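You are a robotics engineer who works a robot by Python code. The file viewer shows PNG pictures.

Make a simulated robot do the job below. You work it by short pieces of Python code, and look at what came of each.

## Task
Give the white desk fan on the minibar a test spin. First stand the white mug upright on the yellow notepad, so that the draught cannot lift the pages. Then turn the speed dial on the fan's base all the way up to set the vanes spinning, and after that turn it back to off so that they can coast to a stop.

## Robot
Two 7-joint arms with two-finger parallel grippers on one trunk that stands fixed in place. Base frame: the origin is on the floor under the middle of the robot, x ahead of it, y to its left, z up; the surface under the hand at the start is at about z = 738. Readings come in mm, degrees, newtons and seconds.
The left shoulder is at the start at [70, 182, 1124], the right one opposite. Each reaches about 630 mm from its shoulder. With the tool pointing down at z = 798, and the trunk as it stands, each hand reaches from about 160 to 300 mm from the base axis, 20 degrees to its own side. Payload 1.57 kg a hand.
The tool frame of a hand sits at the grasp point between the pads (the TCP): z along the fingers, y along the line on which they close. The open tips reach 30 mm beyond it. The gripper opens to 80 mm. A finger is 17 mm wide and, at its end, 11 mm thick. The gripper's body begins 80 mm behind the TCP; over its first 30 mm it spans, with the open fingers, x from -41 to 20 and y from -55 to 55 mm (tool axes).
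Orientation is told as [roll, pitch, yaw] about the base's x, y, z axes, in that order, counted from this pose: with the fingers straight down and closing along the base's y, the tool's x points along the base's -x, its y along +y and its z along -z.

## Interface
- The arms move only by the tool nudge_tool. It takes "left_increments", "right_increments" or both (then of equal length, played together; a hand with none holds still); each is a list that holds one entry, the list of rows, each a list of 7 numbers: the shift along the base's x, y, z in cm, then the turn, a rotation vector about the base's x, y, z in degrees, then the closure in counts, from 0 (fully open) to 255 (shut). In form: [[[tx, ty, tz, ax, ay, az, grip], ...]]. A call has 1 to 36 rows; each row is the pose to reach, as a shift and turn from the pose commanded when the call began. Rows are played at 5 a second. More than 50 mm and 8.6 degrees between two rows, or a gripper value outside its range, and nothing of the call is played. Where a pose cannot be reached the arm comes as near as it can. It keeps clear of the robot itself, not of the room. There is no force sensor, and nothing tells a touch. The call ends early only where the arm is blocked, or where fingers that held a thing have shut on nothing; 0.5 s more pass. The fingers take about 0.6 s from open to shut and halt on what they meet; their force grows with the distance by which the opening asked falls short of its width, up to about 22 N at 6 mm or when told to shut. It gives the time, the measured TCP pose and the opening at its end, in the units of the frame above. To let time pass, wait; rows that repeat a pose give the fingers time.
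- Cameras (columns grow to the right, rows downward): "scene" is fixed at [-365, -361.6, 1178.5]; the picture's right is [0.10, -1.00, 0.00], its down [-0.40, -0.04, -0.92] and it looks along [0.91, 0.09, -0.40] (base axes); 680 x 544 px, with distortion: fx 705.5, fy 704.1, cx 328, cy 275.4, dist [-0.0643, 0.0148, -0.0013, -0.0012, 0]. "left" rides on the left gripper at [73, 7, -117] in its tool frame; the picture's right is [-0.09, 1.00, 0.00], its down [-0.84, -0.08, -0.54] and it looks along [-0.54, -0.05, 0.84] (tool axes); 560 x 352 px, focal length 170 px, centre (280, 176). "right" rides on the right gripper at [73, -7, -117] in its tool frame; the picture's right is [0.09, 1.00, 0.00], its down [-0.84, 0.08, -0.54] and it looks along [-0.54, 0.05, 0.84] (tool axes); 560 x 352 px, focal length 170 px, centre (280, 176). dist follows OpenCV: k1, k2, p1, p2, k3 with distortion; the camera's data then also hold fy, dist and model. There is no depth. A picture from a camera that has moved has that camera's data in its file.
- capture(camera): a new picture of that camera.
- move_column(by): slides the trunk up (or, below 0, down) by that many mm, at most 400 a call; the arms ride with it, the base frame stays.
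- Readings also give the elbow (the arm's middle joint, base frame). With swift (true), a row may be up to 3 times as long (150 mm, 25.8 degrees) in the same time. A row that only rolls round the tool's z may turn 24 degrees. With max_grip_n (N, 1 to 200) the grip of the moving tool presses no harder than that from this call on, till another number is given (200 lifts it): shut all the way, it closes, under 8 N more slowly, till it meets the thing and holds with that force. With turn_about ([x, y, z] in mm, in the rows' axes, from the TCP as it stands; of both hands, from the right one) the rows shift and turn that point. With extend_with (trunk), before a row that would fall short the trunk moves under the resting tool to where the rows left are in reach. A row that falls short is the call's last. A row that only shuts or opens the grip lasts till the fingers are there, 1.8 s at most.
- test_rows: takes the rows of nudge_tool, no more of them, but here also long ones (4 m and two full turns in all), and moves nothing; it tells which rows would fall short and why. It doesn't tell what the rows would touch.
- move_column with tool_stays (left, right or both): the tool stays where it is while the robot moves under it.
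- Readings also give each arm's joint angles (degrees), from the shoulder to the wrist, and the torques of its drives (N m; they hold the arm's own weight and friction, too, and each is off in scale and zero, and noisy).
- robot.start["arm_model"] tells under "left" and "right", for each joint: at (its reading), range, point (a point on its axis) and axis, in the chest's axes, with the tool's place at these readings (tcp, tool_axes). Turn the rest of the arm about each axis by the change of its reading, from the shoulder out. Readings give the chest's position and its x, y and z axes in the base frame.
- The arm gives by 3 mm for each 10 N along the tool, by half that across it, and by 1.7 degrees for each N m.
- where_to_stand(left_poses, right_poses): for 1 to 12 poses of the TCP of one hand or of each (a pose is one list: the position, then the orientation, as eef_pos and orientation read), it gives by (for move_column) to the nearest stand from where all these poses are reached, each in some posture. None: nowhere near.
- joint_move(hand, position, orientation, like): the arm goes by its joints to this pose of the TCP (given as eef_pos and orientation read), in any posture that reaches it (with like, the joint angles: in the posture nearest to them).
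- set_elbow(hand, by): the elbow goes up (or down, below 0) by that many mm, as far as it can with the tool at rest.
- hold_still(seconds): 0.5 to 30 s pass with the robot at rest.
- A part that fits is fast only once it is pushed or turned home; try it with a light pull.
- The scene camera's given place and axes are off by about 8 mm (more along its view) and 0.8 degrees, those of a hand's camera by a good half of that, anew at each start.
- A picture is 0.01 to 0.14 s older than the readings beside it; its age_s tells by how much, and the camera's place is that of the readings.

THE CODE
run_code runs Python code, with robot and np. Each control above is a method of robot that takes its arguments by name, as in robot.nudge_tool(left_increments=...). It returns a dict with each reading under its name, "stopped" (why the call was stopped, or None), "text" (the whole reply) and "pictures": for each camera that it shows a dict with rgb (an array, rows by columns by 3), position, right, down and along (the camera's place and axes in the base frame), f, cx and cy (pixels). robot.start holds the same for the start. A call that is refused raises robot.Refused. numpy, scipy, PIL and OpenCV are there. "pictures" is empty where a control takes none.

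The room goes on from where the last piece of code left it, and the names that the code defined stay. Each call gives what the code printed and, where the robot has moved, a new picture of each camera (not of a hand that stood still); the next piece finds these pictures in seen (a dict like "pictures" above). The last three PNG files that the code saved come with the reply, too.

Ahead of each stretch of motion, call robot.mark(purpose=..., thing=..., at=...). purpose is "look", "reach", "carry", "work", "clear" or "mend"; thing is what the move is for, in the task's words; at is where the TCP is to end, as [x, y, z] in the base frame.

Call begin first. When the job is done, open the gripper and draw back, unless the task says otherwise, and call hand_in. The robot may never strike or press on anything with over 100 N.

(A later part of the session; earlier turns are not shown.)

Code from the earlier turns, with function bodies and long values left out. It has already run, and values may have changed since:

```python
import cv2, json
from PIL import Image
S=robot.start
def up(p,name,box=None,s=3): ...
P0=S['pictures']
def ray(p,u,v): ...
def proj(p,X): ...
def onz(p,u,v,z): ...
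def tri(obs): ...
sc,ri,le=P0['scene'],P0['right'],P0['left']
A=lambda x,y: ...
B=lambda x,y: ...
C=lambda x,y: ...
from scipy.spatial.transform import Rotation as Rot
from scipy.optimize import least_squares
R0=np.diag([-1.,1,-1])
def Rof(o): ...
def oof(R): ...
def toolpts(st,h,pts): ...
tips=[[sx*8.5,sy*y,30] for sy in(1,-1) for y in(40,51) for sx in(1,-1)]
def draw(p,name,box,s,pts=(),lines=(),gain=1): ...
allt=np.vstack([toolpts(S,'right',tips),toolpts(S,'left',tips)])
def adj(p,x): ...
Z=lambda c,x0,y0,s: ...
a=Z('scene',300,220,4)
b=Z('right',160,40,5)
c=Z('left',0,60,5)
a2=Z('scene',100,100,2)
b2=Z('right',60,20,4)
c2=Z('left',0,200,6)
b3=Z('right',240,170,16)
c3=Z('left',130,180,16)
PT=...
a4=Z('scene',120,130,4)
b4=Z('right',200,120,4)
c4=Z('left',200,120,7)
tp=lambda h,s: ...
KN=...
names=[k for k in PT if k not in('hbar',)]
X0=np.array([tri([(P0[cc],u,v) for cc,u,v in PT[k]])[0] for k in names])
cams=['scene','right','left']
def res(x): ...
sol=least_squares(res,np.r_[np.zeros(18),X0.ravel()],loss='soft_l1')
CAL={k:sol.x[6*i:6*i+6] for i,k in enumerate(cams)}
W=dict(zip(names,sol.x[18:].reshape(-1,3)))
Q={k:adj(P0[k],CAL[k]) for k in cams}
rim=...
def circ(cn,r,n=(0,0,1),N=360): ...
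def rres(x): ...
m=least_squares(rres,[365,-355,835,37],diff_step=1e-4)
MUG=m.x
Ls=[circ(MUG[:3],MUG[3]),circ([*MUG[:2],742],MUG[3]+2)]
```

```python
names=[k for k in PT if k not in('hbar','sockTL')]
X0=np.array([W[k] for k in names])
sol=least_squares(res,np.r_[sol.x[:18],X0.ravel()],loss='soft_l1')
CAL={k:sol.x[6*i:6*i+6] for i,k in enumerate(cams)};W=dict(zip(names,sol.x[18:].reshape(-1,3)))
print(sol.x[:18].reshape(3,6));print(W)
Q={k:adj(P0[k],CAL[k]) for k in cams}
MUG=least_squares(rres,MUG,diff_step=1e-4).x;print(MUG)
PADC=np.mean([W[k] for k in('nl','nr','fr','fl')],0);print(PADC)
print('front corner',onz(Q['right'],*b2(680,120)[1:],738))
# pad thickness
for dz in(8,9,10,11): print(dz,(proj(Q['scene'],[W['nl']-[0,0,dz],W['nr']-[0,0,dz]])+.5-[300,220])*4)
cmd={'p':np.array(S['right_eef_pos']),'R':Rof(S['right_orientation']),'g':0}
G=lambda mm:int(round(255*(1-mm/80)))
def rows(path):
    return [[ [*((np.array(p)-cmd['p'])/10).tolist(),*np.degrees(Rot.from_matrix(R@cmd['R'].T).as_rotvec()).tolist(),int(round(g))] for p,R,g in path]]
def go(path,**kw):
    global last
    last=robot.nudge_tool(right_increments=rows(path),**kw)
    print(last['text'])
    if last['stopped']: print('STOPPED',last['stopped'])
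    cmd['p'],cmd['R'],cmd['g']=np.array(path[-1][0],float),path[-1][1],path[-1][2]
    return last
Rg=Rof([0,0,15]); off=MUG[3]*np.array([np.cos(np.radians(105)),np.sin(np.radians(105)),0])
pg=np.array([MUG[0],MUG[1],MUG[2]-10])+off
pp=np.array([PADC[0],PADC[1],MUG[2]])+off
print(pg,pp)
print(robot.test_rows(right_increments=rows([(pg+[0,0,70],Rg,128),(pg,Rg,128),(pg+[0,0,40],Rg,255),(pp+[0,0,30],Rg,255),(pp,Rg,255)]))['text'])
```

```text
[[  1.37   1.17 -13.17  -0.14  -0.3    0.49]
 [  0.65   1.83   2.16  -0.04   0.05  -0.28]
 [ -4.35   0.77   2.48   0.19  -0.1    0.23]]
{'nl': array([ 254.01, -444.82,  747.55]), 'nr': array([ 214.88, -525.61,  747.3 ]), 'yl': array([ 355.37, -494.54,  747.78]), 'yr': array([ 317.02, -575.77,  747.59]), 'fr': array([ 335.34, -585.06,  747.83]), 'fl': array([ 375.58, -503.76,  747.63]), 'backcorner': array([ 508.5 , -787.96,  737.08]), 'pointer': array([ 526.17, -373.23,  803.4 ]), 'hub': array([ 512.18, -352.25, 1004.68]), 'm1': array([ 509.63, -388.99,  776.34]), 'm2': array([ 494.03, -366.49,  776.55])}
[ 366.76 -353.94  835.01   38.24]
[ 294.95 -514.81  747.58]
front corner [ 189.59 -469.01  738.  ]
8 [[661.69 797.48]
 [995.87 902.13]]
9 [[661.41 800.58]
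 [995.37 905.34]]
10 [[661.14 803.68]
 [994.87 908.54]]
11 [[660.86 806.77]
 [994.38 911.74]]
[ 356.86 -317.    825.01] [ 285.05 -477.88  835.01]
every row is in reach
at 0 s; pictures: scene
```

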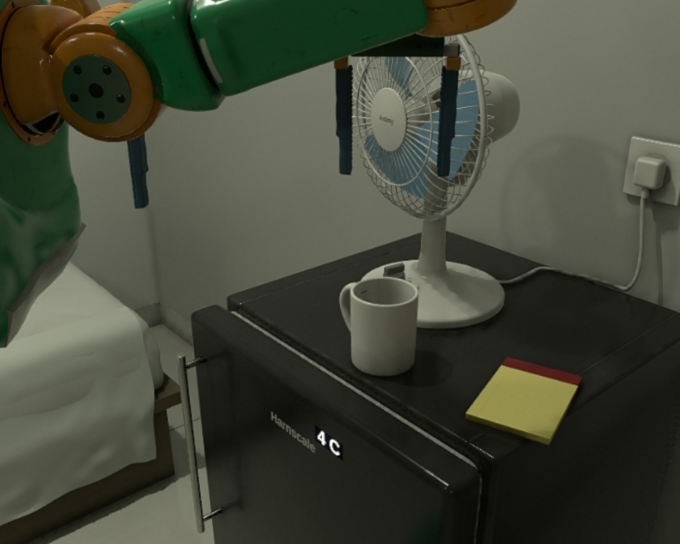

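```python
from scipy.spatial.transform import Slerp
def seg(p1,R1,g1,n,p0=None,Rs=None,g0=None,ease=True):
    p0=cmd['p'] if p0 is None else np.array(p0,float);Rs=cmd['R'] if Rs is None else Rs;g0=cmd['g'] if g0 is None else g0
    sl=Slerp([0,1],Rot.from_matrix([Rs,R1]));out=[]
    for i in range(1,n+1):
        t=i/n;t=(1-np.cos(np.pi*t))/2 if ease else t
        out.append((p0+(np.array(p1)-p0)*t,sl(t).as_matrix(),g0+(g1-g0)*t))
    return out
robot.mark(purpose='reach',thing='white mug',at=pg.tolist())
r1=go(seg(pg+[0,0,60],Rg,G(40),7))
```

```text
time: 2.2
left_eef_pos: [325.6, -44.0, 976.6]
left_orientation: [0.1, 0.2, 0.0]
left_finger_gap: 80.1
left_joint angles: [93.6, -2.2, -77.6, 82.8, 92.1, -102.7, 85.7]
left_joint torques: [6.26, 0.06, 2.69, 0.03, -0.03, 0.14, 0.03]
left_elbow: [287.8, 150.5, 1144.0]
right_eef_pos: [355.7, -315.0, 886.0]
right_orientation: [0.1, -0.1, 15.0]
right_finger_gap: 38.8
right_joint angles: [-49.3, 123.2, 24.4, 96.5, 110.3, -59.6, 6.8]
right_joint torques: [5.82, 2.0, 2.63, -0.93, -0.04, -0.01, 0.04]
right_elbow: [180.2, -358.4, 1190.9]
right joints allow a turn about the tool's z of: [180.0, -180.0]
trunk travel left (down, up): [-761.0, 179.0]
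chest position: [2.1, -2.5, 1124.6]
chest axes: [[1.0, 0.0, -0.0027], [0.0, 1.0, 0.0019], [0.0027, -0.0019, 1.0]]
at 2 s; pictures: scene, right
```

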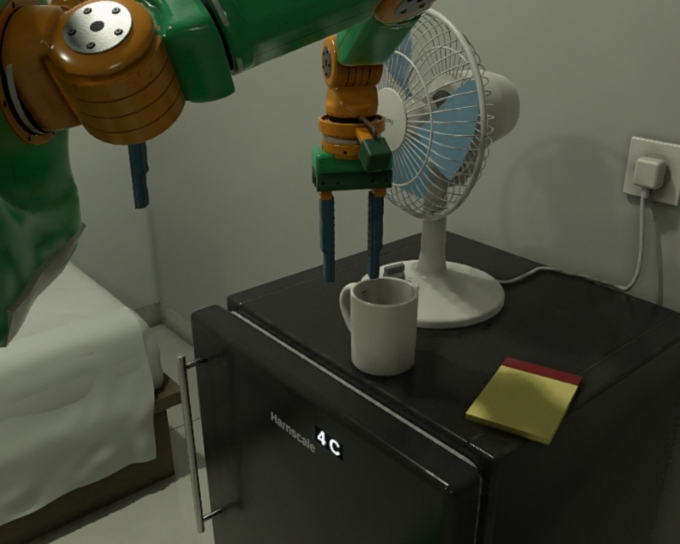

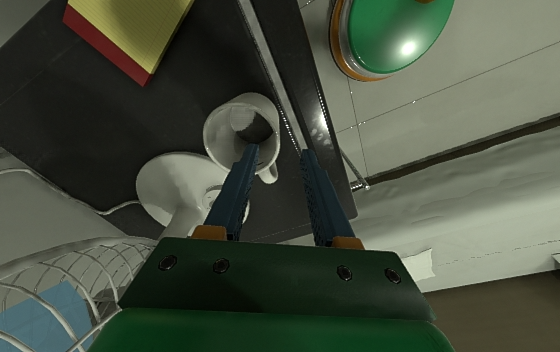

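```python
P1=dict(seen);Q1={k:adj(P1[k],CAL[k]) for k in P1}
def tipbox(gap): return [[sx*8.5,sy*y,30] for sy in(1,-1) for y in(gap/2,gap/2+11) for sx in(1,-1)]
Ls=[circ(MUG[:3],MUG[3]),np.array([W[k] for k in('nl','nr','fr','fl','nl')])]
t=np.vstack([toolpts(r1,'right',tipbox(38.8)),[pg+[0,0,10]]])
draw(Q1['right'],'b.png',(60,0,360,240),4,t,Ls);draw(Q1['scene'],'a.png',(290,0,540,340),3,t,Ls)
```

```text
at 2 s; pictures: b.png, a.png
```

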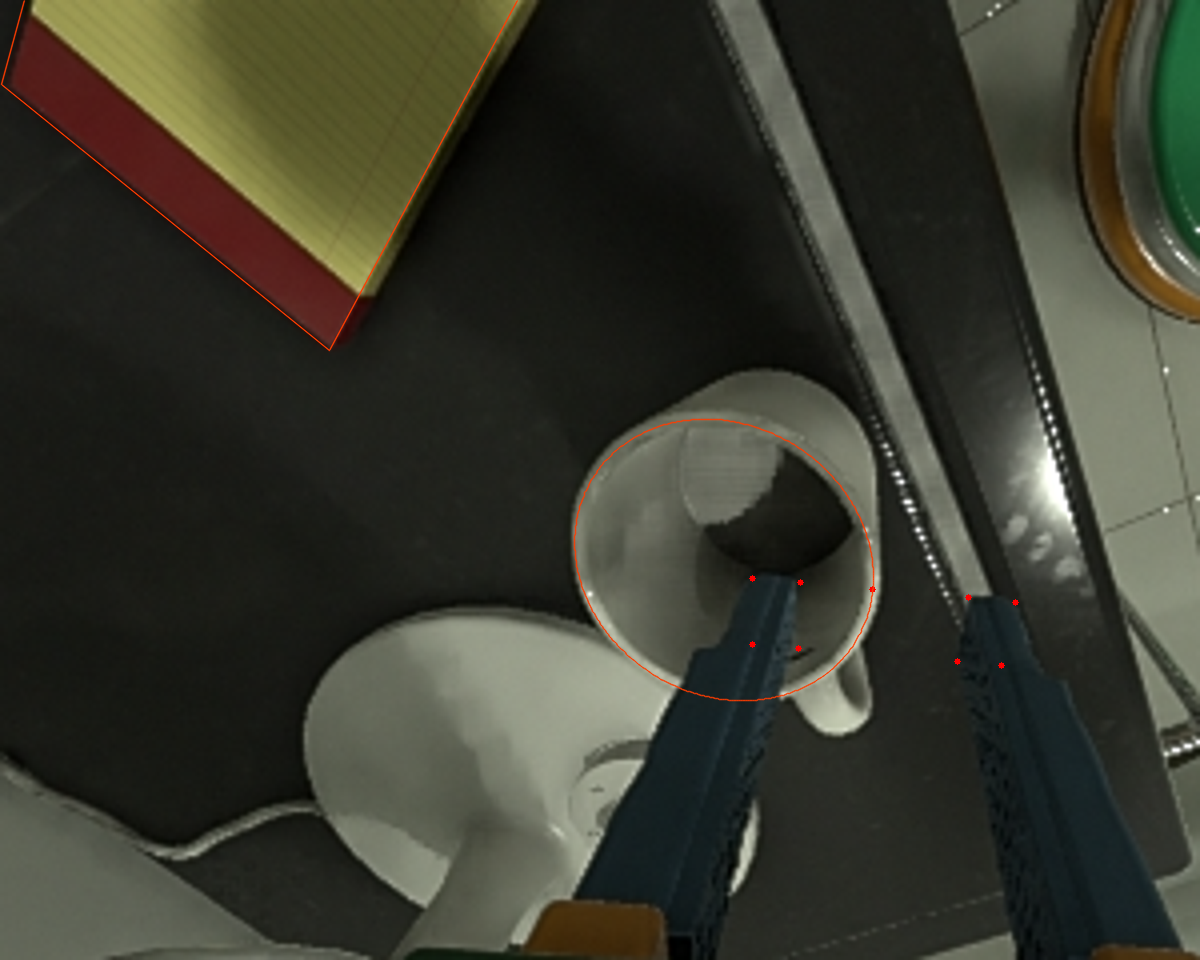

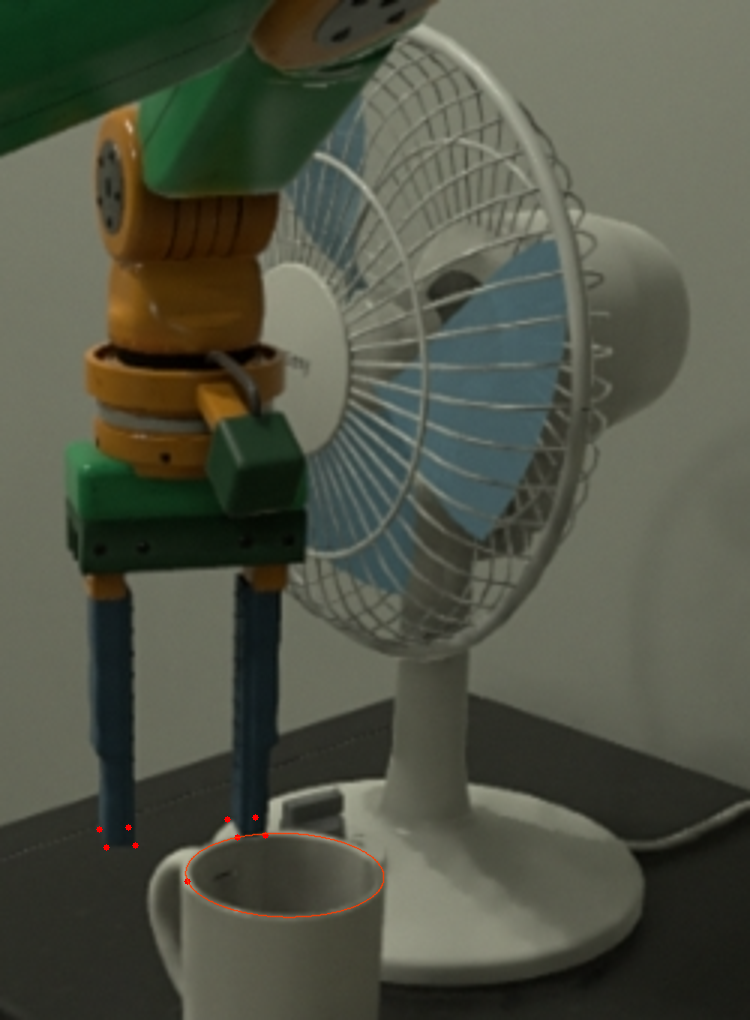

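```python
robot.mark(purpose='reach',thing='white mug',at=pg.tolist())
r2=go(seg(pg,Rg,G(40),4)+[(pg,Rg,255)])
```

```text
time: 4.2
left_eef_pos: [325.4, -43.8, 976.6]
left_orientation: [0.1, 0.1, 0.0]
left_finger_gap: 80.1
left_joint angles: [93.6, -2.3, -77.6, 82.7, 92.1, -102.6, 85.7]
left_joint torques: [6.59, -0.52, 2.65, -0.11, -0.02, 0.14, 0.01]
left_elbow: [288.8, 149.3, 1141.2]
right_eef_pos: [357.5, -316.2, 825.1]
right_orientation: [-0.4, -0.1, 14.9]
right_finger_gap: 4.9
right_joint angles: [-64.2, 126.8, 25.5, 91.5, 108.5, -48.0, 7.6]
right_joint torques: [5.33, 1.82, 1.98, -0.28, 0.24, 0.03, 0.02]
right_elbow: [205.7, -351.5, 1168.4]
right joints allow a turn about the tool's z of: [180.0, -180.0]
trunk travel left (down, up): [-761.0, 179.0]
chest position: [1.8, -2.1, 1124.7]
chest axes: [[1.0, 0.0, -0.0024], [0.0, 1.0, 0.0015], [0.0024, -0.0015, 1.0]]
at 4 s; pictures: scene, right
```

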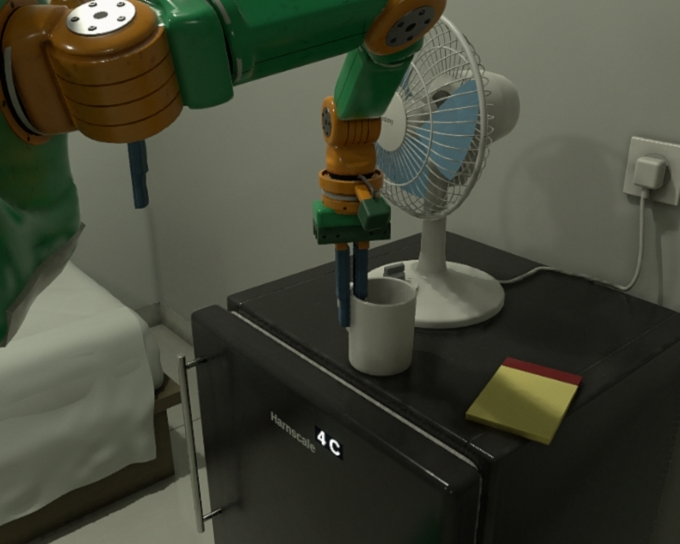

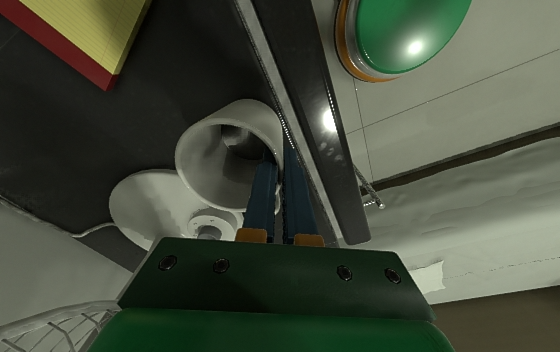

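```python
P2=dict(seen);Q2={k:adj(P2[k],CAL[k]) for k in P2}
draw(Q2['right'],'b.png',(175,195,255,245),14,gain=1.2)
pp=np.array([PADC[0]-2,PADC[1]+1.5,pg[2]+8.5])+off
def bez(pts,n,ease=True):
    pts=np.array(pts,float);out=[]
    for i in range(1,n+1):
        t=i/n;t=(1-np.cos(np.pi*t))/2 if ease else t
        q=pts.copy()
        while len(q)>1:q=q[:-1]*(1-t)+q[1:]*t
        out.append(q[0])
    return out
path=[(p,Rg,255) for p in bez([pg,pg+[0,0,60],pp+[0,0,55],pp+[0,0,14]],11)]
robot.mark(purpose='carry',thing='white mug',at=pp.tolist())
r3=go(path)
```

```text
time: 6.9
left_eef_pos: [325.7, -44.3, 976.6]
left_orientation: [0.1, 0.2, 0.0]
left_finger_gap: 80.1
left_joint angles: [93.7, -2.0, -77.5, 83.0, 92.2, -102.7, 85.7]
left_joint torques: [6.32, -0.32, 2.77, -0.06, -0.03, 0.16, 0.02]
left_elbow: [287.4, 154.1, 1141.6]
right_eef_pos: [283.7, -476.2, 847.9]
right_orientation: [0.3, 0.0, 14.9]
right_finger_gap: 4.9
right_joint angles: [-39.2, 99.0, 10.5, 72.2, 107.0, -65.1, -32.7]
right_joint torques: [4.36, 4.99, 3.3, -1.26, -0.06, -0.01, -0.04]
right_elbow: [111.9, -397.4, 1139.6]
right joints allow a turn about the tool's z of: [230.0, -140.0]
trunk travel left (down, up): [-761.0, 179.0]
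chest position: [3.2, -2.8, 1123.3]
chest axes: [[1.0, 0.0, -0.0026], [0.0, 1.0, 0.0031], [0.0026, -0.0031, 1.0]]
at 7 s; pictures: scene, right, b.png
```

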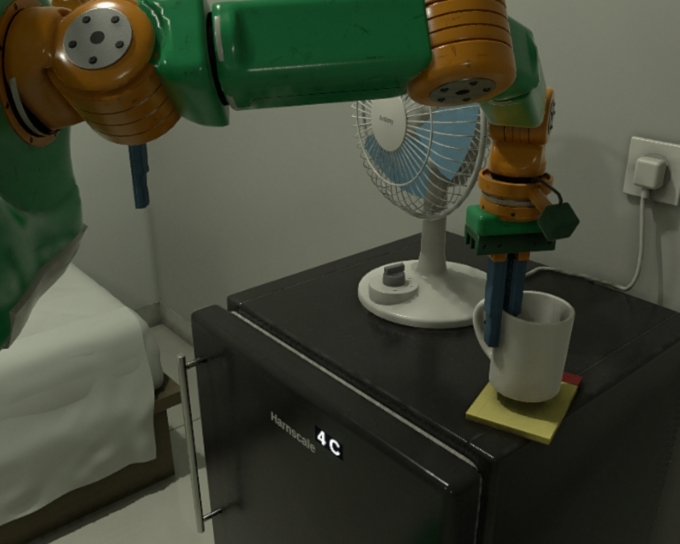

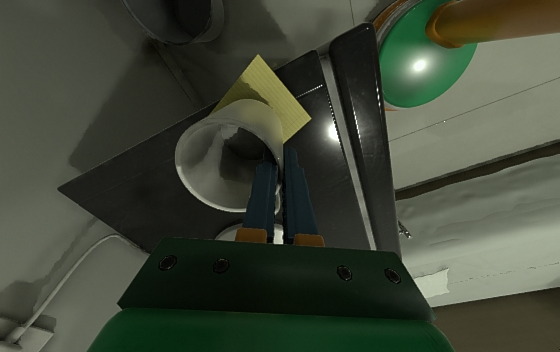

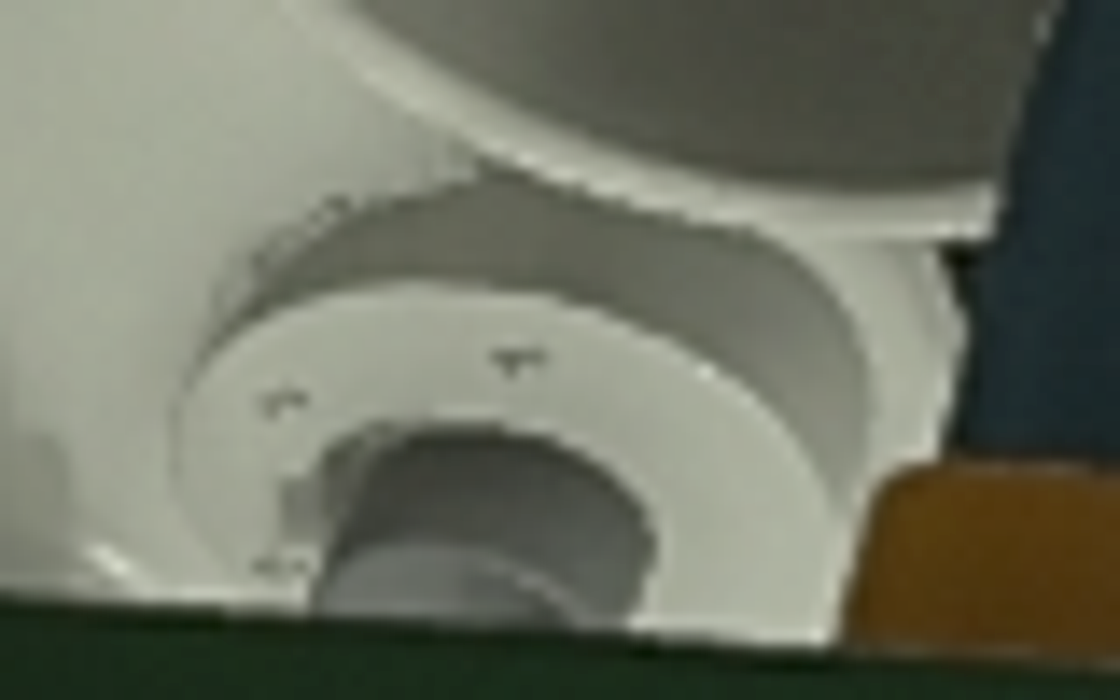

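```python
P3=dict(seen);Q3={k:adj(P3[k],CAL[k]) for k in P3}
mc=np.array(r3['right_eef_pos'])-off+[0,0,10]
Ls=[circ(mc,MUG[3]),circ(mc-[0,0,93],MUG[3]),np.array([W[k] for k in('nl','nr','fr','fl','nl')])]
print(mc)
draw(Q3['scene'],'a.png',(450,270,600,450),5,lines=Ls);draw(Q3['right'],'b.png',(150,40,340,230),5,lines=Ls)
def avg(cam,n=6):
    ps=[robot.capture(camera=cam)['pictures'][cam] for _ in range(n)]
    q=dict(ps[-1]);q['rgb']=np.mean([p['rgb'] for p in ps],0).round().astype(np.uint8);return adj(q,CAL[cam])
SC3=avg('scene')
draw(SC3,'c.png',(355,245,445,320),13,gain=1.3)
```

```text
[ 293.6  -513.14  857.9 ]
at 7 s; pictures: a.png, b.png, c.png
```

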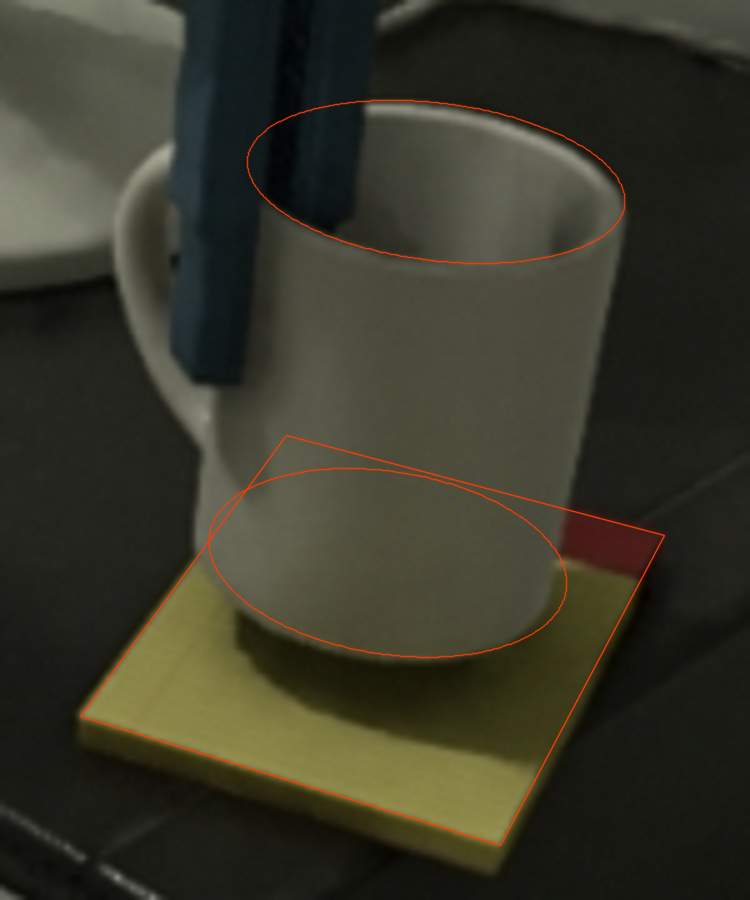

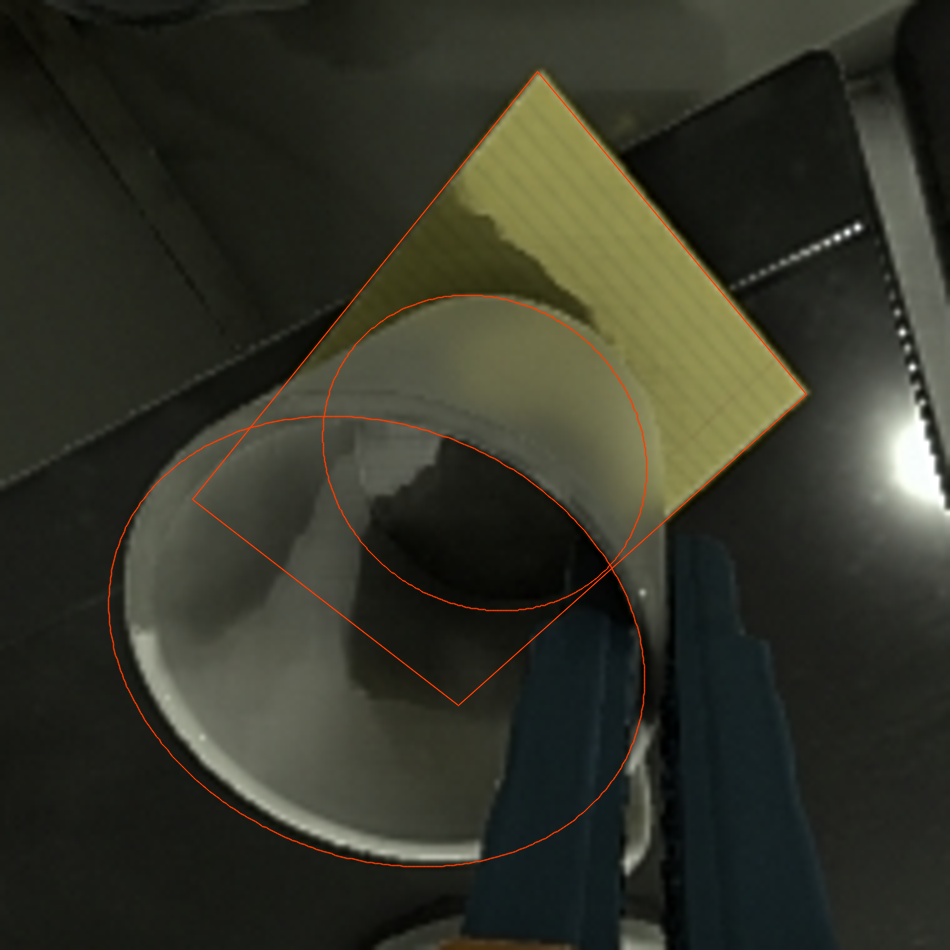

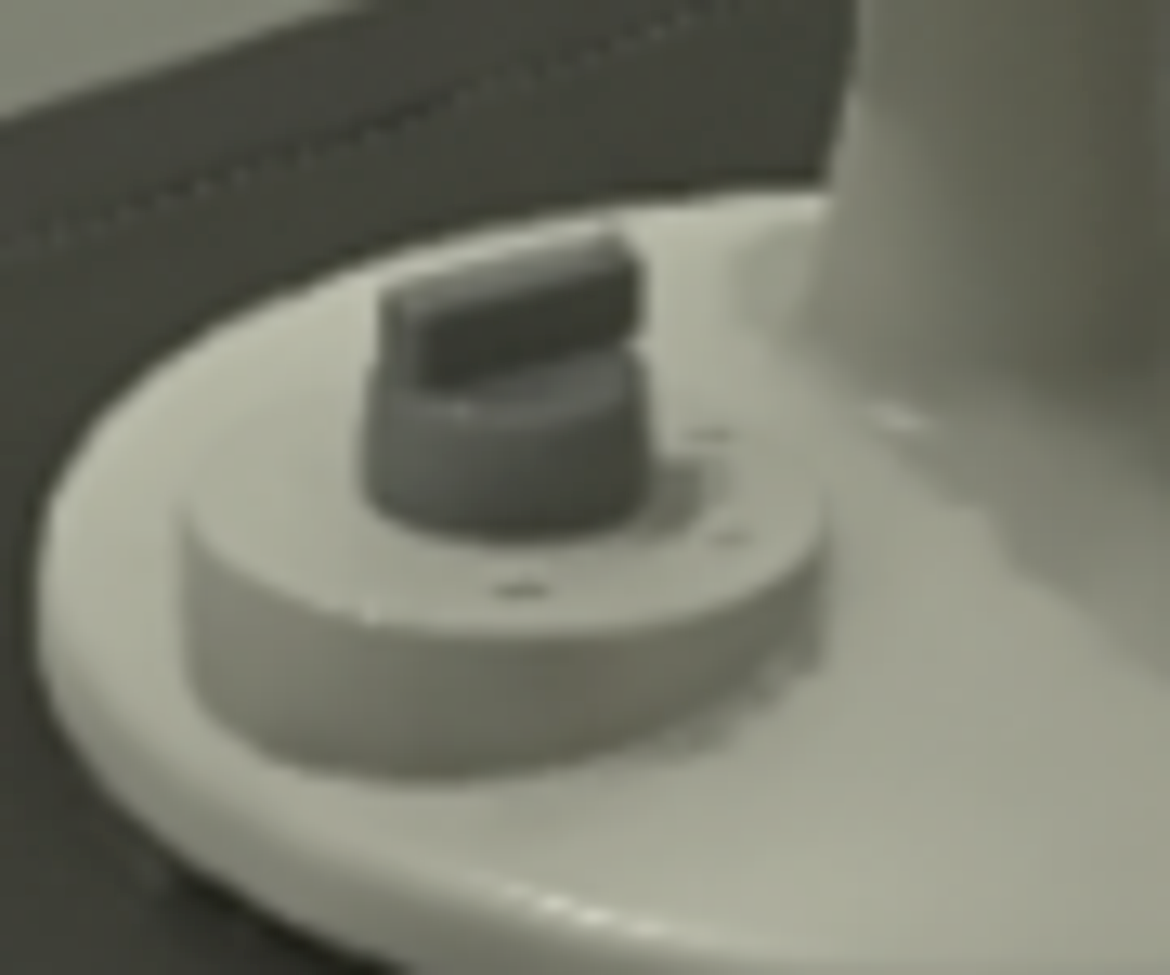

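```python
pp2=pp+[0,-1.5,-0.7]
robot.mark(purpose='carry',thing='white mug',at=pp2.tolist())
r4=go(seg(pp2,Rg,255,4))
draw(adj(r4['pictures']['scene'],CAL['scene']),'a.png',(450,270,600,450),5) if r4['pictures'] else draw(avg('scene',1),'a.png',(450,270,600,450),5)
robot.mark(purpose='clear',thing='white mug',at=(pp2+[0,0,65]).tolist())
r5=go(seg(pp2,Rg,G(36),2,ease=False))
```

```text
time: 8.0
left_eef_pos: [325.6, -43.3, 976.7]
left_orientation: [0.0, 0.1, 0.0]
left_finger_gap: 80.1
left_joint angles: [93.7, -2.1, -77.5, 82.8, 92.2, -102.7, 85.6]
left_joint torques: [6.37, -0.41, 2.38, -0.12, -0.09, 0.19, -0.02]
left_elbow: [286.1, 154.1, 1141.6]
right_eef_pos: [284.2, -476.3, 833.3]
right_orientation: [-0.2, 0.1, 15.0]
right_finger_gap: 4.9
right_joint angles: [-48.5, 101.5, 12.9, 70.0, 111.9, -59.5, -34.7]
right_joint torques: [2.95, 4.25, 2.57, -1.49, 0.04, 0.07, -0.04]
right_elbow: [119.7, -395.7, 1137.4]
right joints allow a turn about the tool's z of: [230.0, -140.0]
trunk travel left (down, up): [-761.0, 179.0]
chest position: [2.1, -1.0, 1122.5]
chest axes: [[1.0, 0.0, -0.0016], [0.0, 1.0, 0.0013], [0.0016, -0.0013, 1.0]]
time: 9.6
left_eef_pos: [325.8, -44.8, 976.2]
left_orientation: [0.1, 0.2, 0.0]
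left_finger_gap: 80.1
left_joint angles: [93.7, -2.1, -77.5, 82.8, 92.2, -102.7, 85.6]
left_joint torques: [6.49, -0.3, 2.6, 0.12, 0.0, 0.14, 0.03]
left_elbow: [286.1, 154.1, 1141.6]
right_eef_pos: [282.9, -476.4, 834.5]
right_orientation: [0.0, 0.0, 15.0]
right_finger_gap: 36.0
right_joint angles: [-46.4, 100.7, 12.0, 71.1, 110.3, -60.2, -33.7]
right_joint torques: [3.03, 3.92, 2.38, -1.07, -0.03, -0.1, 0.03]
right_elbow: [116.6, -398.6, 1137.1]
right joints allow a turn about the tool's z of: [230.0, -140.0]
trunk travel left (down, up): [-761.0, 179.0]
chest position: [2.4, -2.5, 1123.2]
chest axes: [[1.0, 0.0, -0.0022], [0.0, 1.0, 0.0025], [0.0022, -0.0025, 1.0]]
at 10 s; pictures: scene, right, a.png
```

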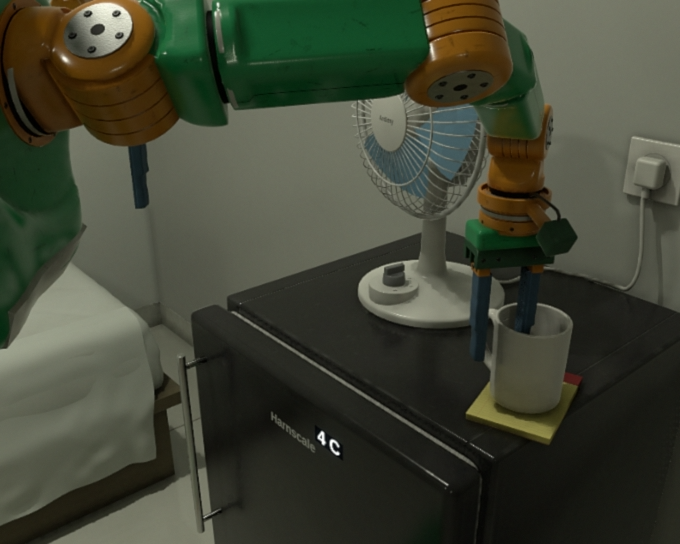

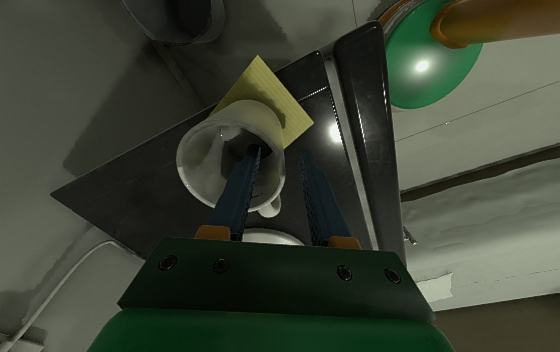

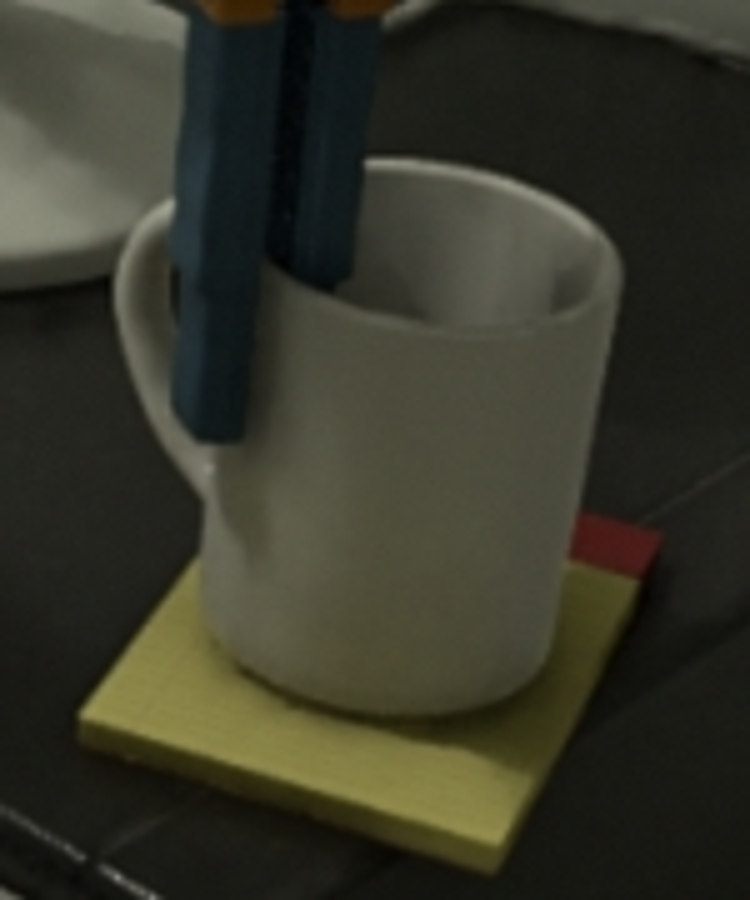

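```python
ZZ=lambda p,x0,y0,s:(lambda x,y:(p,x0+x/s-.5,y0+y/s-.5))
s3=ZZ(SC3,355,245,13);rr2=ZZ(Q2['right'],175,195,14);rr0=ZZ(Q['right'],240,170,16);ll0=ZZ(Q['left'],130,180,16)
M0=tri([s3(708,435),rr2(280,567),rr0(368,502)]);M1=tri([s3(728,539),rr2(284,402),rr0(360,390),ll0(335,422)]);M2=tri([s3(522,589),rr2(518,360),rr0(495,328),ll0(425,337)])
print(M0,M1,M2)
def fitc(obs,x0,zfix=None):
    def f(x):
        L=circ([x[0],x[1],x[2] if zfix is None else zfix],x[3],N=3000)
        return [np.min(np.linalg.norm(proj(p,L)-[u,v],axis=1)) for p,u,v in obs]
    m=least_squares(f,x0,diff_step=1e-4);return m.x,m.fun.round(2)
pl=fitc([s3(183,500),s3(828,510),s3(510,636),s3(370,616),s3(700,610),rr2(172,440),rr2(430,285),rr2(708,372),rr2(832,520),rr2(230,335),ll0(430,286),ll0(662,378),ll0(755,510),ll0(300,345),rr0(500,287),rr0(330,355),rr0(670,380)],[517,-367,776,32]);print('plinth',pl)
kb=fitc([s3(362,480),s3(655,480),s3(508,543),s3(420,531),s3(600,531),rr2(470,427),rr2(600,470),rr2(657,540),rr2(380,455),ll0(490,388),ll0(622,470),ll0(570,415),ll0(410,425),rr0(490,383),rr0(420,410),rr0(570,420)],[517,-367,776,14]);print('knob bottom',kb)
DC=(pl[0][:2]+kb[0][:2])/2
for M in(M0,M1,M2): d=M[0][:2]-DC;print(np.degrees(np.arctan2(d[1],d[0])),np.linalg.norm(d))
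def dial_lines(c,ang,z0=776.5,z1=790,z2=799,rb=14.5,rt=13,hl=14.5,ht=3.5):
    u=np.array([np.cos(np.radians(ang)),np.sin(np.radians(ang)),0]);v=np.array([-u[1],u[0],0]);c=np.array([c[0],c[1],0])
    L=[circ(c+[0,0,z0],rb),circ(c+[0,0,z1],rt),circ(c+[0,0,z0],pl[0][3])]
    for z in(z1,z2): L.append(np.array([c+[0,0,z]+a_*hl*u+b_*ht*v for a_,b_ in[(1,1),(1,-1),(-1,-1),(-1,1),(1,1)]]))
    return L
L=dial_lines(DC,-50)
draw(SC3,'a.png',(365,250,425,310),14,lines=L,gain=1.3);draw(Q['left'],'c.png',(140,190,185,230),18,lines=L,gain=1.3);draw(Q['right'],'b.png',(252,180,290,215),20,lines=L,gain=1.3)
```

```text
(array([ 534.1, -386.4,  777.3]), [0.4, 0.6, 0.3]) (array([ 509.2, -388.7,  776.4]), [0.8, 0.8, 0.5, 0.1]) (array([ 493.8, -366.7,  776.6]), [0.6, 1.1, 0.3, 0.4])
plinth (array([ 519.76, -364.8 ,  775.87,   34.57]), array([0.34, 0.53, 0.1 , 0.14, 0.34, 0.04, 0.53, 0.06, 0.23, 0.82, 0.02, 0.59, 0.27, 0.44, 0.08, 0.17, 0.17]))
knob bottom (array([ 520.1 , -364.73,  777.09,   15.84]), array([0.  , 0.11, 0.32, 0.1 , 0.45, 0.61, 0.13, 0.02, 0.34, 0.06, 0.2 , 0.09, 0.17, 0.31, 0.13, 0.3 ]))
-56.772929111797374 25.864960206055798
-114.1396865022819 26.22996244827027
-175.76176697712862 26.198718289561302
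at 10 s; pictures: a.png, c.png, b.png
```

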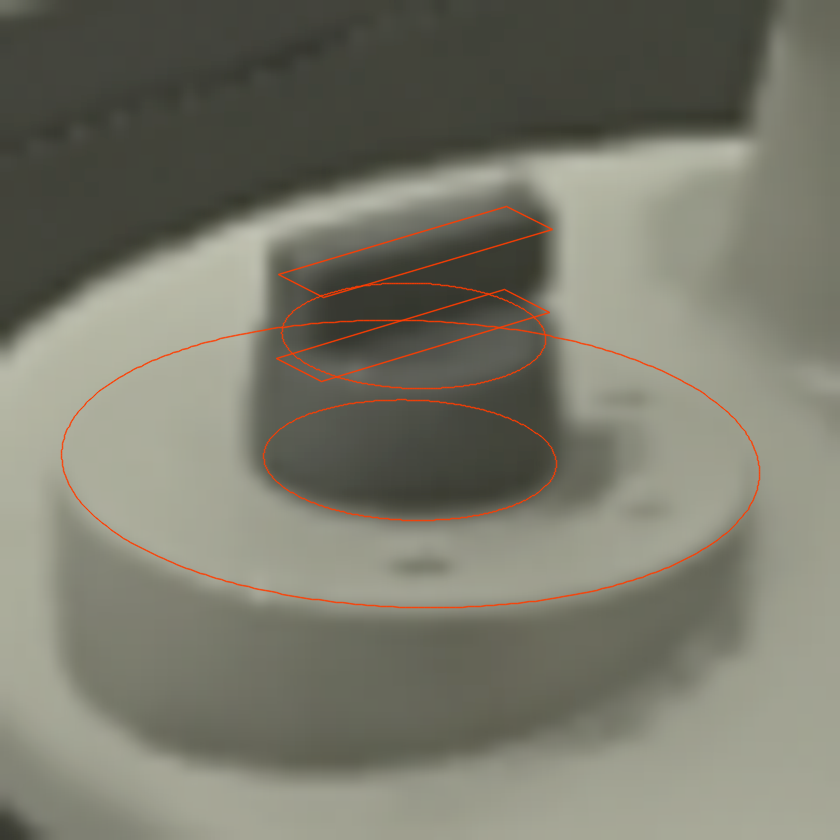

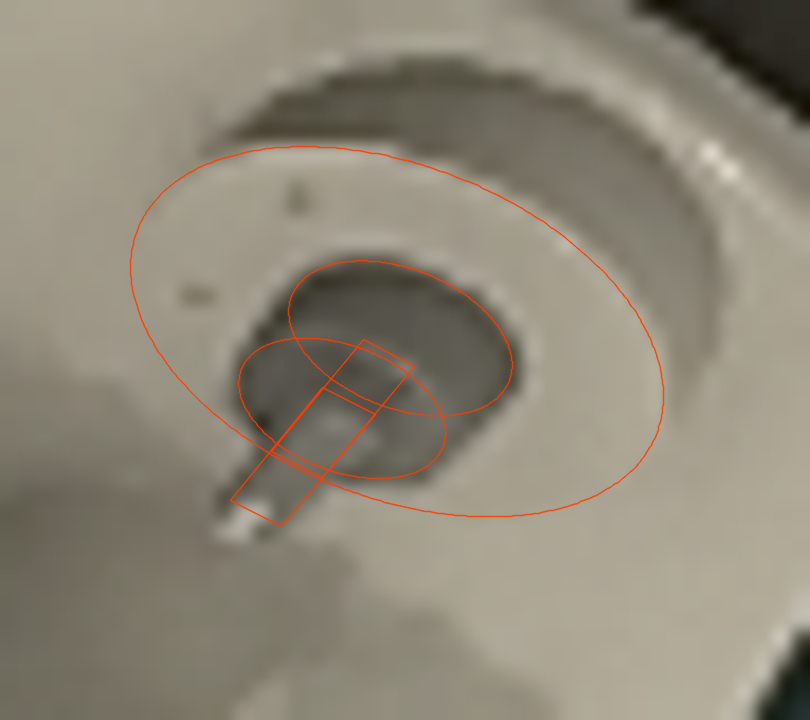

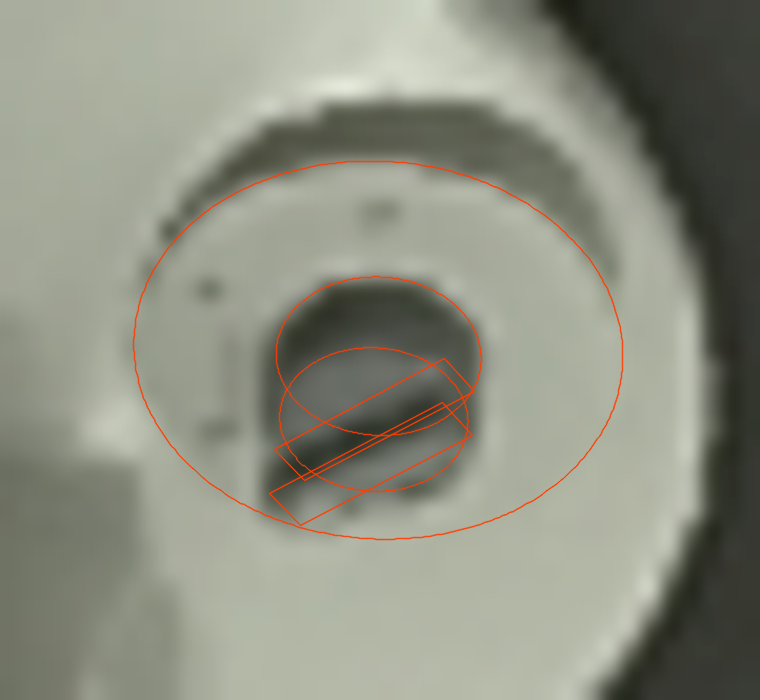

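```python
s0=ZZ(Q['scene'],320,20,5);s1=ZZ(Q1['scene'],290,0,3);l6=ZZ(Q['left'],0,200,6);rb0=ZZ(Q['right'],160,40,5)
rimo=[s1(*q) for q in[(420,38),(490,85),(545,180),(575,300),(580,410),(555,530),(500,620),(440,652)]]+[s0(*q) for q in[(700,85),(790,290),(818,480),(815,590),(770,820),(640,965),(560,995),(450,970),(225,230),(215,400)]]+[l6(*q) for q in[(0,345),(240,268),(500,238),(720,260),(820,310),(900,395)]]+[rb0(*q) for q in[(215,975),(290,905),(390,882)]]
ring=[s0(*q) for q in[(430,187),(520,330),(555,480),(550,640),(490,780),(400,828),(300,780),(220,630),(187,450),(205,290),(260,190)]]+[l6(*q) for q in[(0,548),(150,465),(300,403),(450,365),(560,357),(700,378),(790,440),(843,530)]]
cap=[s0(*q) for q in[(335,338),(430,500),(355,658),(255,490)]]+[l6(*q) for q in[(520,535),(655,650),(330,585),(160,720),(85,880),(580,820)]]
def fanm(x):
    az,el=np.radians(x[3:5]);n=np.array([np.cos(az)*np.cos(el),np.sin(az)*np.cos(el),np.sin(el)])
    return n,[circ(x[:3],x[5],n,3000),circ(x[:3]+n*x[6],x[7],n,3000),circ(x[:3]+n*x[8],x[9],n,3000)]
def ff(x):
    n,L=fanm(x)
    return [np.min(np.linalg.norm(proj(p,l)-[u,v],axis=1)) for l,o in zip(L,(rimo,ring,cap)) for p,u,v in o]
FM=least_squares(ff,[540,-390,1000,124,5,125,40,75,45,38],diff_step=1e-3,loss='soft_l1');print(FM.x,np.abs(FM.fun).max(),np.abs(FM.fun).mean())
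FN,L=fanm(FM.x);FC=FM.x[:3]
print('post',tri([(SC3,433,268),ZZ(Q1['right'],60,0,4)(515,840)]))
bs=fitc([(SC3,358,290),(Q['scene'],504.5,294),(Q['scene'],433,322),(SC3,397,314),rb0(450,655),rb0(636,800),rb0(520,918),ZZ(Q['left'],0,60,5)(560,695),ZZ(Q1['right'],60,0,4)(305,740),ZZ(Q1['right'],60,0,4)(480,615)],[545,-410,750,95]);print(bs)
draw(Q1['scene'],'a.png',(320,0,540,340),3,lines=L+[circ(bs[0][:3],bs[0][3])])
```

```text
[ 536.02 -385.68 1004.61  124.57   -0.64  132.32   36.49   83.33   41.28   39.75] 2.0566787435382006 0.5054457274392418
post (array([ 536.1, -416.5,  791.4]), [2.8, 2.8])
(array([ 556.  , -417.73,  753.13,  104.34]), array([0.39, 0.63, 0.89, 1.9 , 0.25, 0.18, 0.11, 0.29, 0.85, 0.55]))
at 10 s; pictures: a.png
```

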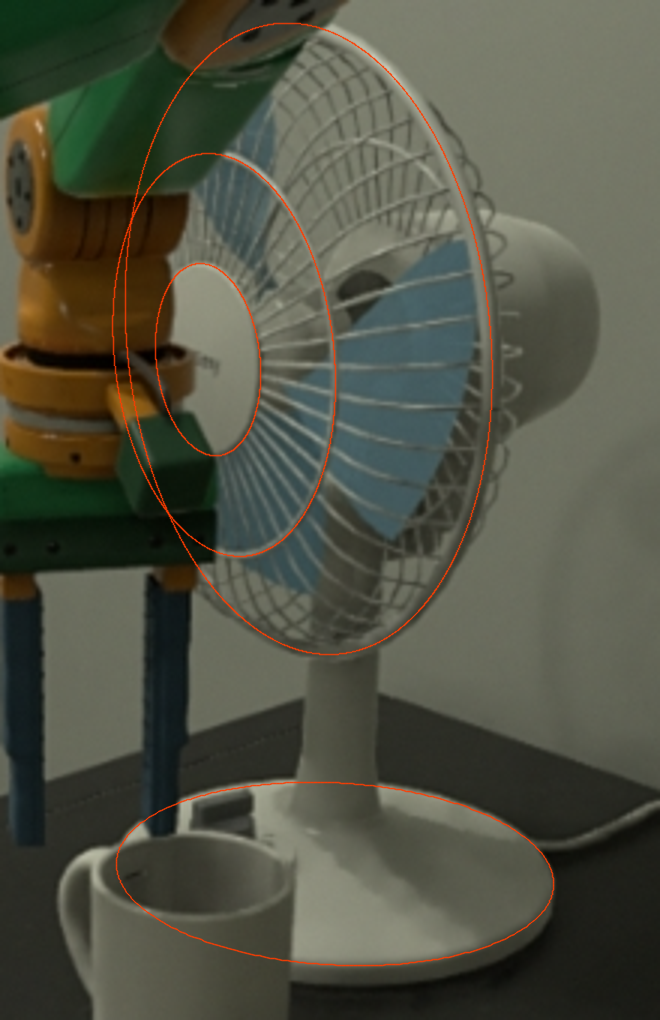

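```python
def Rat(a,th):
    a,th=np.radians([a,th]);z=np.array([-np.cos(a)*np.sin(th),-np.sin(a)*np.sin(th),-np.cos(th)]);x=np.array([np.cos(a)*np.cos(th),np.sin(a)*np.cos(th),-np.sin(th)])
    return np.stack([x,np.cross(z,x),z],1)
TH=55;GD=19;GZ=793.0   # point on the tool axis GD beyond the TCP lies on the dial's axis at height GZ
def dpose(a,back=0,up=0):
    R=Rat(a,TH);return np.array([DC[0],DC[1],GZ+up])-R[:,2]*(GD+back),R
p,R=dpose(175);print(p,oof(R),'low corner',p+R@[8.5,0,30],'upper corner',p+R@[-8.5,0,30])
# cage as point cloud
prof=[(0,42),(20,42),(40,42),(60,40),(83,38),(100,34),(112,28),(122,20),(130,10),(136,4),(136,-4),(130,-12),(115,-28)]
CAGE=np.vstack([circ(FC+FN*d,max(r,.1),FN,180) for r,d in prof]+[circ([556,-418,z],20,N=30) for z in range(780,950,8)])
from scipy.spatial import cKDTree
TC=cKDTree(CAGE)
MC=np.array([293,-513])
TM=cKDTree(np.vstack([circ([*MC,z],41,N=60) for z in range(750,846,5)]+[[[MC[0]+r*.707,MC[1]+r*.707,z] for r in range(40,75,5) for z in range(770,836,5)]]))
def box(x,y,z): return np.array([[i,j,k] for i in np.linspace(*x,7) for j in np.linspace(*y,9) for k in np.linspace(*z,9)])
def hand(gap): return np.vstack([box((-8.5,8.5),(gap/2,gap/2+14),(-80,30)),box((-8.5,8.5),(-gap/2-14,-gap/2),(-80,30)),box((-41,20),(-48,48),(-125,-80)),box((-38,38),(-38,38),(-245,-125)),box((55,100),(-30,16),(-150,-100))])
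def clr(p,R,gap=48):
    X=p+hand(gap)@R.T;return round(TC.query(X)[0].min()),round(TM.query(X)[0].min()),round(X[:,2].min()-739)
for a_ in(190,180,175,170,160,145,130,115,110): print(a_,clr(*dpose(a_)))
poses=[[*dpose(a_)[0],*oof(dpose(a_)[1])] for a_ in(178,160,145,130,110)]
print(robot.where_to_stand(right_poses=[list(map(float,q)) for q in poses])['text'])
for dz in(60,100,140):
    U=np.array([0,0,dz])
    path=[(cmd['p']+[0,0,65],Rg,G(36)),(np.array([385,-353,835])+U,Rat(175,TH),G(48))]+[(dpose(a_)[0]+U,dpose(a_)[1],G(48)) for a_ in(175,160,145,130,120,110,130,150,178)]
    print(dz,robot.test_rows(right_increments=rows(path))['text'])
```

```text
[ 504.42 -363.41  803.9 ] [  0. -55.  -5.] low corner [ 524.05 -365.12  779.73] upper corner [ 533.76 -365.97  793.65]
190 (5, 36, 40)
180 (7, 68, 40)
175 (10, 80, 40)
170 (12, 88, 40)
160 (18, 108, 40)
145 (26, 135, 40)
130 (33, 158, 40)
115 (32, 165, 40)
110 (29, 164, 40)
by: -200.0
60 every row is in reach
100 every row is in reach
140 every row is in reach
at 10 s; pictures: scene
```

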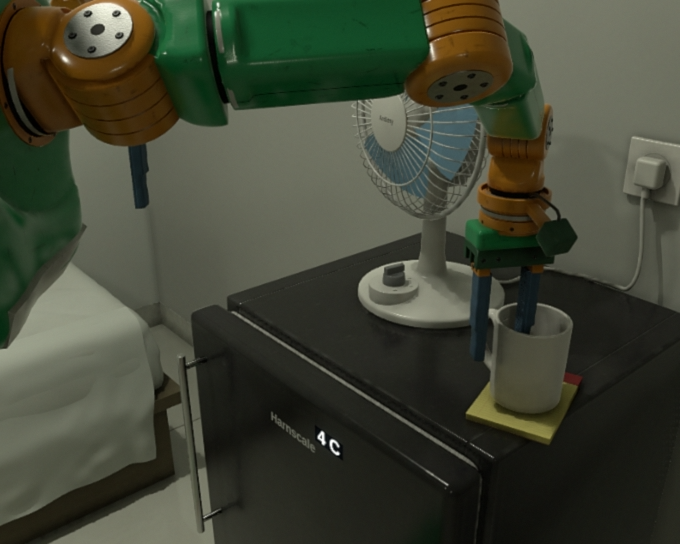

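```python
TH=62;GD=21;GZ=791.5;A0=172;DZ=110;U=np.array([0,0,DZ])
for a_ in(180,175,172,160,145,130,112,108): print(a_,clr(*dpose(a_)))
pre=np.array([DC[0],DC[1],822])+112*np.array([np.cos(np.radians(A0)),np.sin(np.radians(A0)),0]);print(pre)
p0=cmd['p'].copy();Rp=Rat(A0,TH);sl=Slerp([0,1],Rot.from_matrix([Rg,Rp]))
path=[(p0+[0,0,z],Rg,G(36)) for z in(10,30,52)]
n=12;pts=np.array([p0+[0,0,52],p0+[0,0,115],pre+U+[-50,-20,5],pre+U])
for i in range(1,n+1):
    t=i/n;s=1-(1-t)**1.4;q=pts.copy()
    while len(q)>1:q=q[:-1]*(1-s)+q[1:]*s
    e=0.35*t+0.65*(1-np.cos(np.pi*t))/2
    path.append((q[0],sl(min(e,1)).as_matrix(),G(36) if i<4 else G(50)))
for p,R,g in path: print(p,oof(R),clr(p,R,36 if g==G(36) else 50))
print(robot.test_rows(right_increments=rows(path+[(dpose(a_)[0]+U,dpose(a_)[1],G(48)) for a_ in(172,160,145,130,120,107,130,150,178)]))['text'])
```

```text
180 (9, 61, 21)
175 (11, 73, 21)
172 (13, 78, 21)
160 (20, 106, 21)
145 (28, 135, 21)
130 (35, 158, 21)
112 (32, 164, 21)
108 (30, 164, 21)
[ 409.02 -349.18  822.  ]
[ 283.05 -477.88  842.81] [ 0.  0. 15.] (101, 14, 74)
[ 283.05 -477.88  862.81] [ 0.  0. 15.] (99, 14, 94)
[ 283.05 -477.88  884.81] [ 0.  0. 15.] (98, 17, 116)
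[ 285.9  -473.88  903.7 ] [-0.48 -2.46 14.18] (98, 33, 134)
[ 293.45 -463.58  917.06] [-1.16 -6.25 12.95] (94, 43, 147)
[ 304.39 -449.23  926.03] [ -1.93 -11.23  11.4 ] (89, 51, 155)
[ 317.53 -432.74  931.6 ] [ -2.68 -17.21   9.58] (84, 58, 160)
[ 331.86 -415.7   934.63] [ -3.31 -23.89   7.58] (81, 70, 163)
[ 346.54 -399.38  935.86] [ -3.73 -30.95   5.42] (69, 78, 165)
[ 360.85 -384.73  935.89] [ -3.85 -38.01   3.14] (57, 89, 166)
[ 374.21 -372.39  935.24] [ -3.6  -44.72   0.75] (46, 101, 167)
[ 386.17 -362.69  934.28] [ -2.98 -50.72  -1.71] (39, 112, 168)
[ 396.35 -355.72  933.29] [ -2.04 -55.73  -4.14] (32, 122, 168)
[ 404.32 -351.27  932.48] [ -0.95 -59.53  -6.34] (28, 122, 158)
[ 409.02 -349.18  932.  ] [  0. -62.  -8.] (26, 122, 152)
every row is in reach
at 10 s; pictures: scene
```

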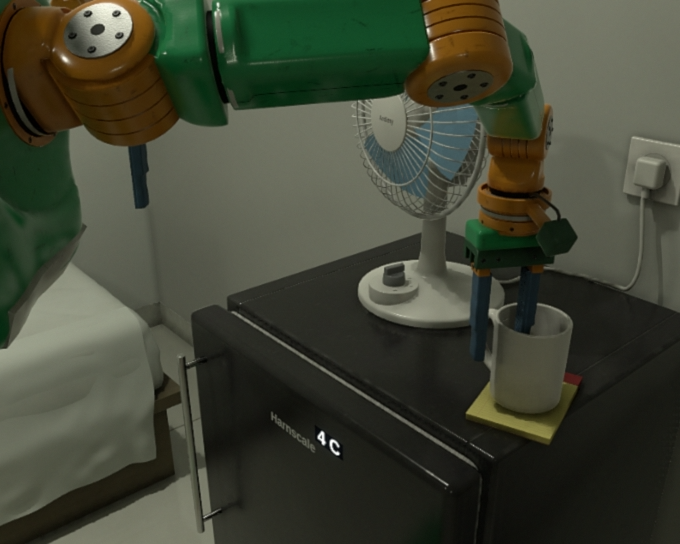

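```python
OP=G(44)
sh=np.array([-6,1,0.]);path2=path[:3]+[(p+sh*(i+1)/12,R,g if g==G(36) else OP) for i,(p,R,g) in enumerate(path[3:])]
robot.mark(purpose='reach',thing='speed dial',at=dpose(A0)[0].tolist())
r6=go(path2)
if not r6['stopped'] and np.linalg.norm(np.array(r6['right_eef_pos'])-cmd['p'])<5 and r6['right_elbow'][2]>1000:
    r7=robot.move_column(by=-DZ);print(r7['text']);cmd['p']=cmd['p']-U
```

```text
time: 13.1
left_eef_pos: [325.7, -44.7, 976.2]
left_orientation: [0.1, 0.1, -0.1]
left_finger_gap: 80.1
left_joint angles: [93.7, -2.4, -77.6, 82.4, 92.2, -102.7, 85.5]
left_joint torques: [6.34, -0.12, 2.66, 0.08, -0.03, 0.18, 0.03]
left_elbow: [285.9, 152.4, 1141.1]
right_eef_pos: [400.7, -345.1, 933.7]
right_orientation: [0.4, -62.3, -8.4]
right_finger_gap: 44.1
right_joint angles: [-15.9, 27.9, 30.9, 130.2, 33.9, -60.8, 4.9]
right_joint torques: [1.98, 3.43, 2.23, 2.66, 0.01, 0.72, -0.03]
right_elbow: [35.7, -296.5, 935.2]
right joints allow a turn about the tool's z of: [170.0, -250.0]
trunk travel left (down, up): [-761.0, 179.0]
chest position: [1.8, -2.7, 1122.3]
chest axes: [[1.0, 0.0, -0.002], [0.0, 1.0, 0.0017], [0.002, -0.0017, 1.0]]
at 13 s; pictures: scene, right
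```

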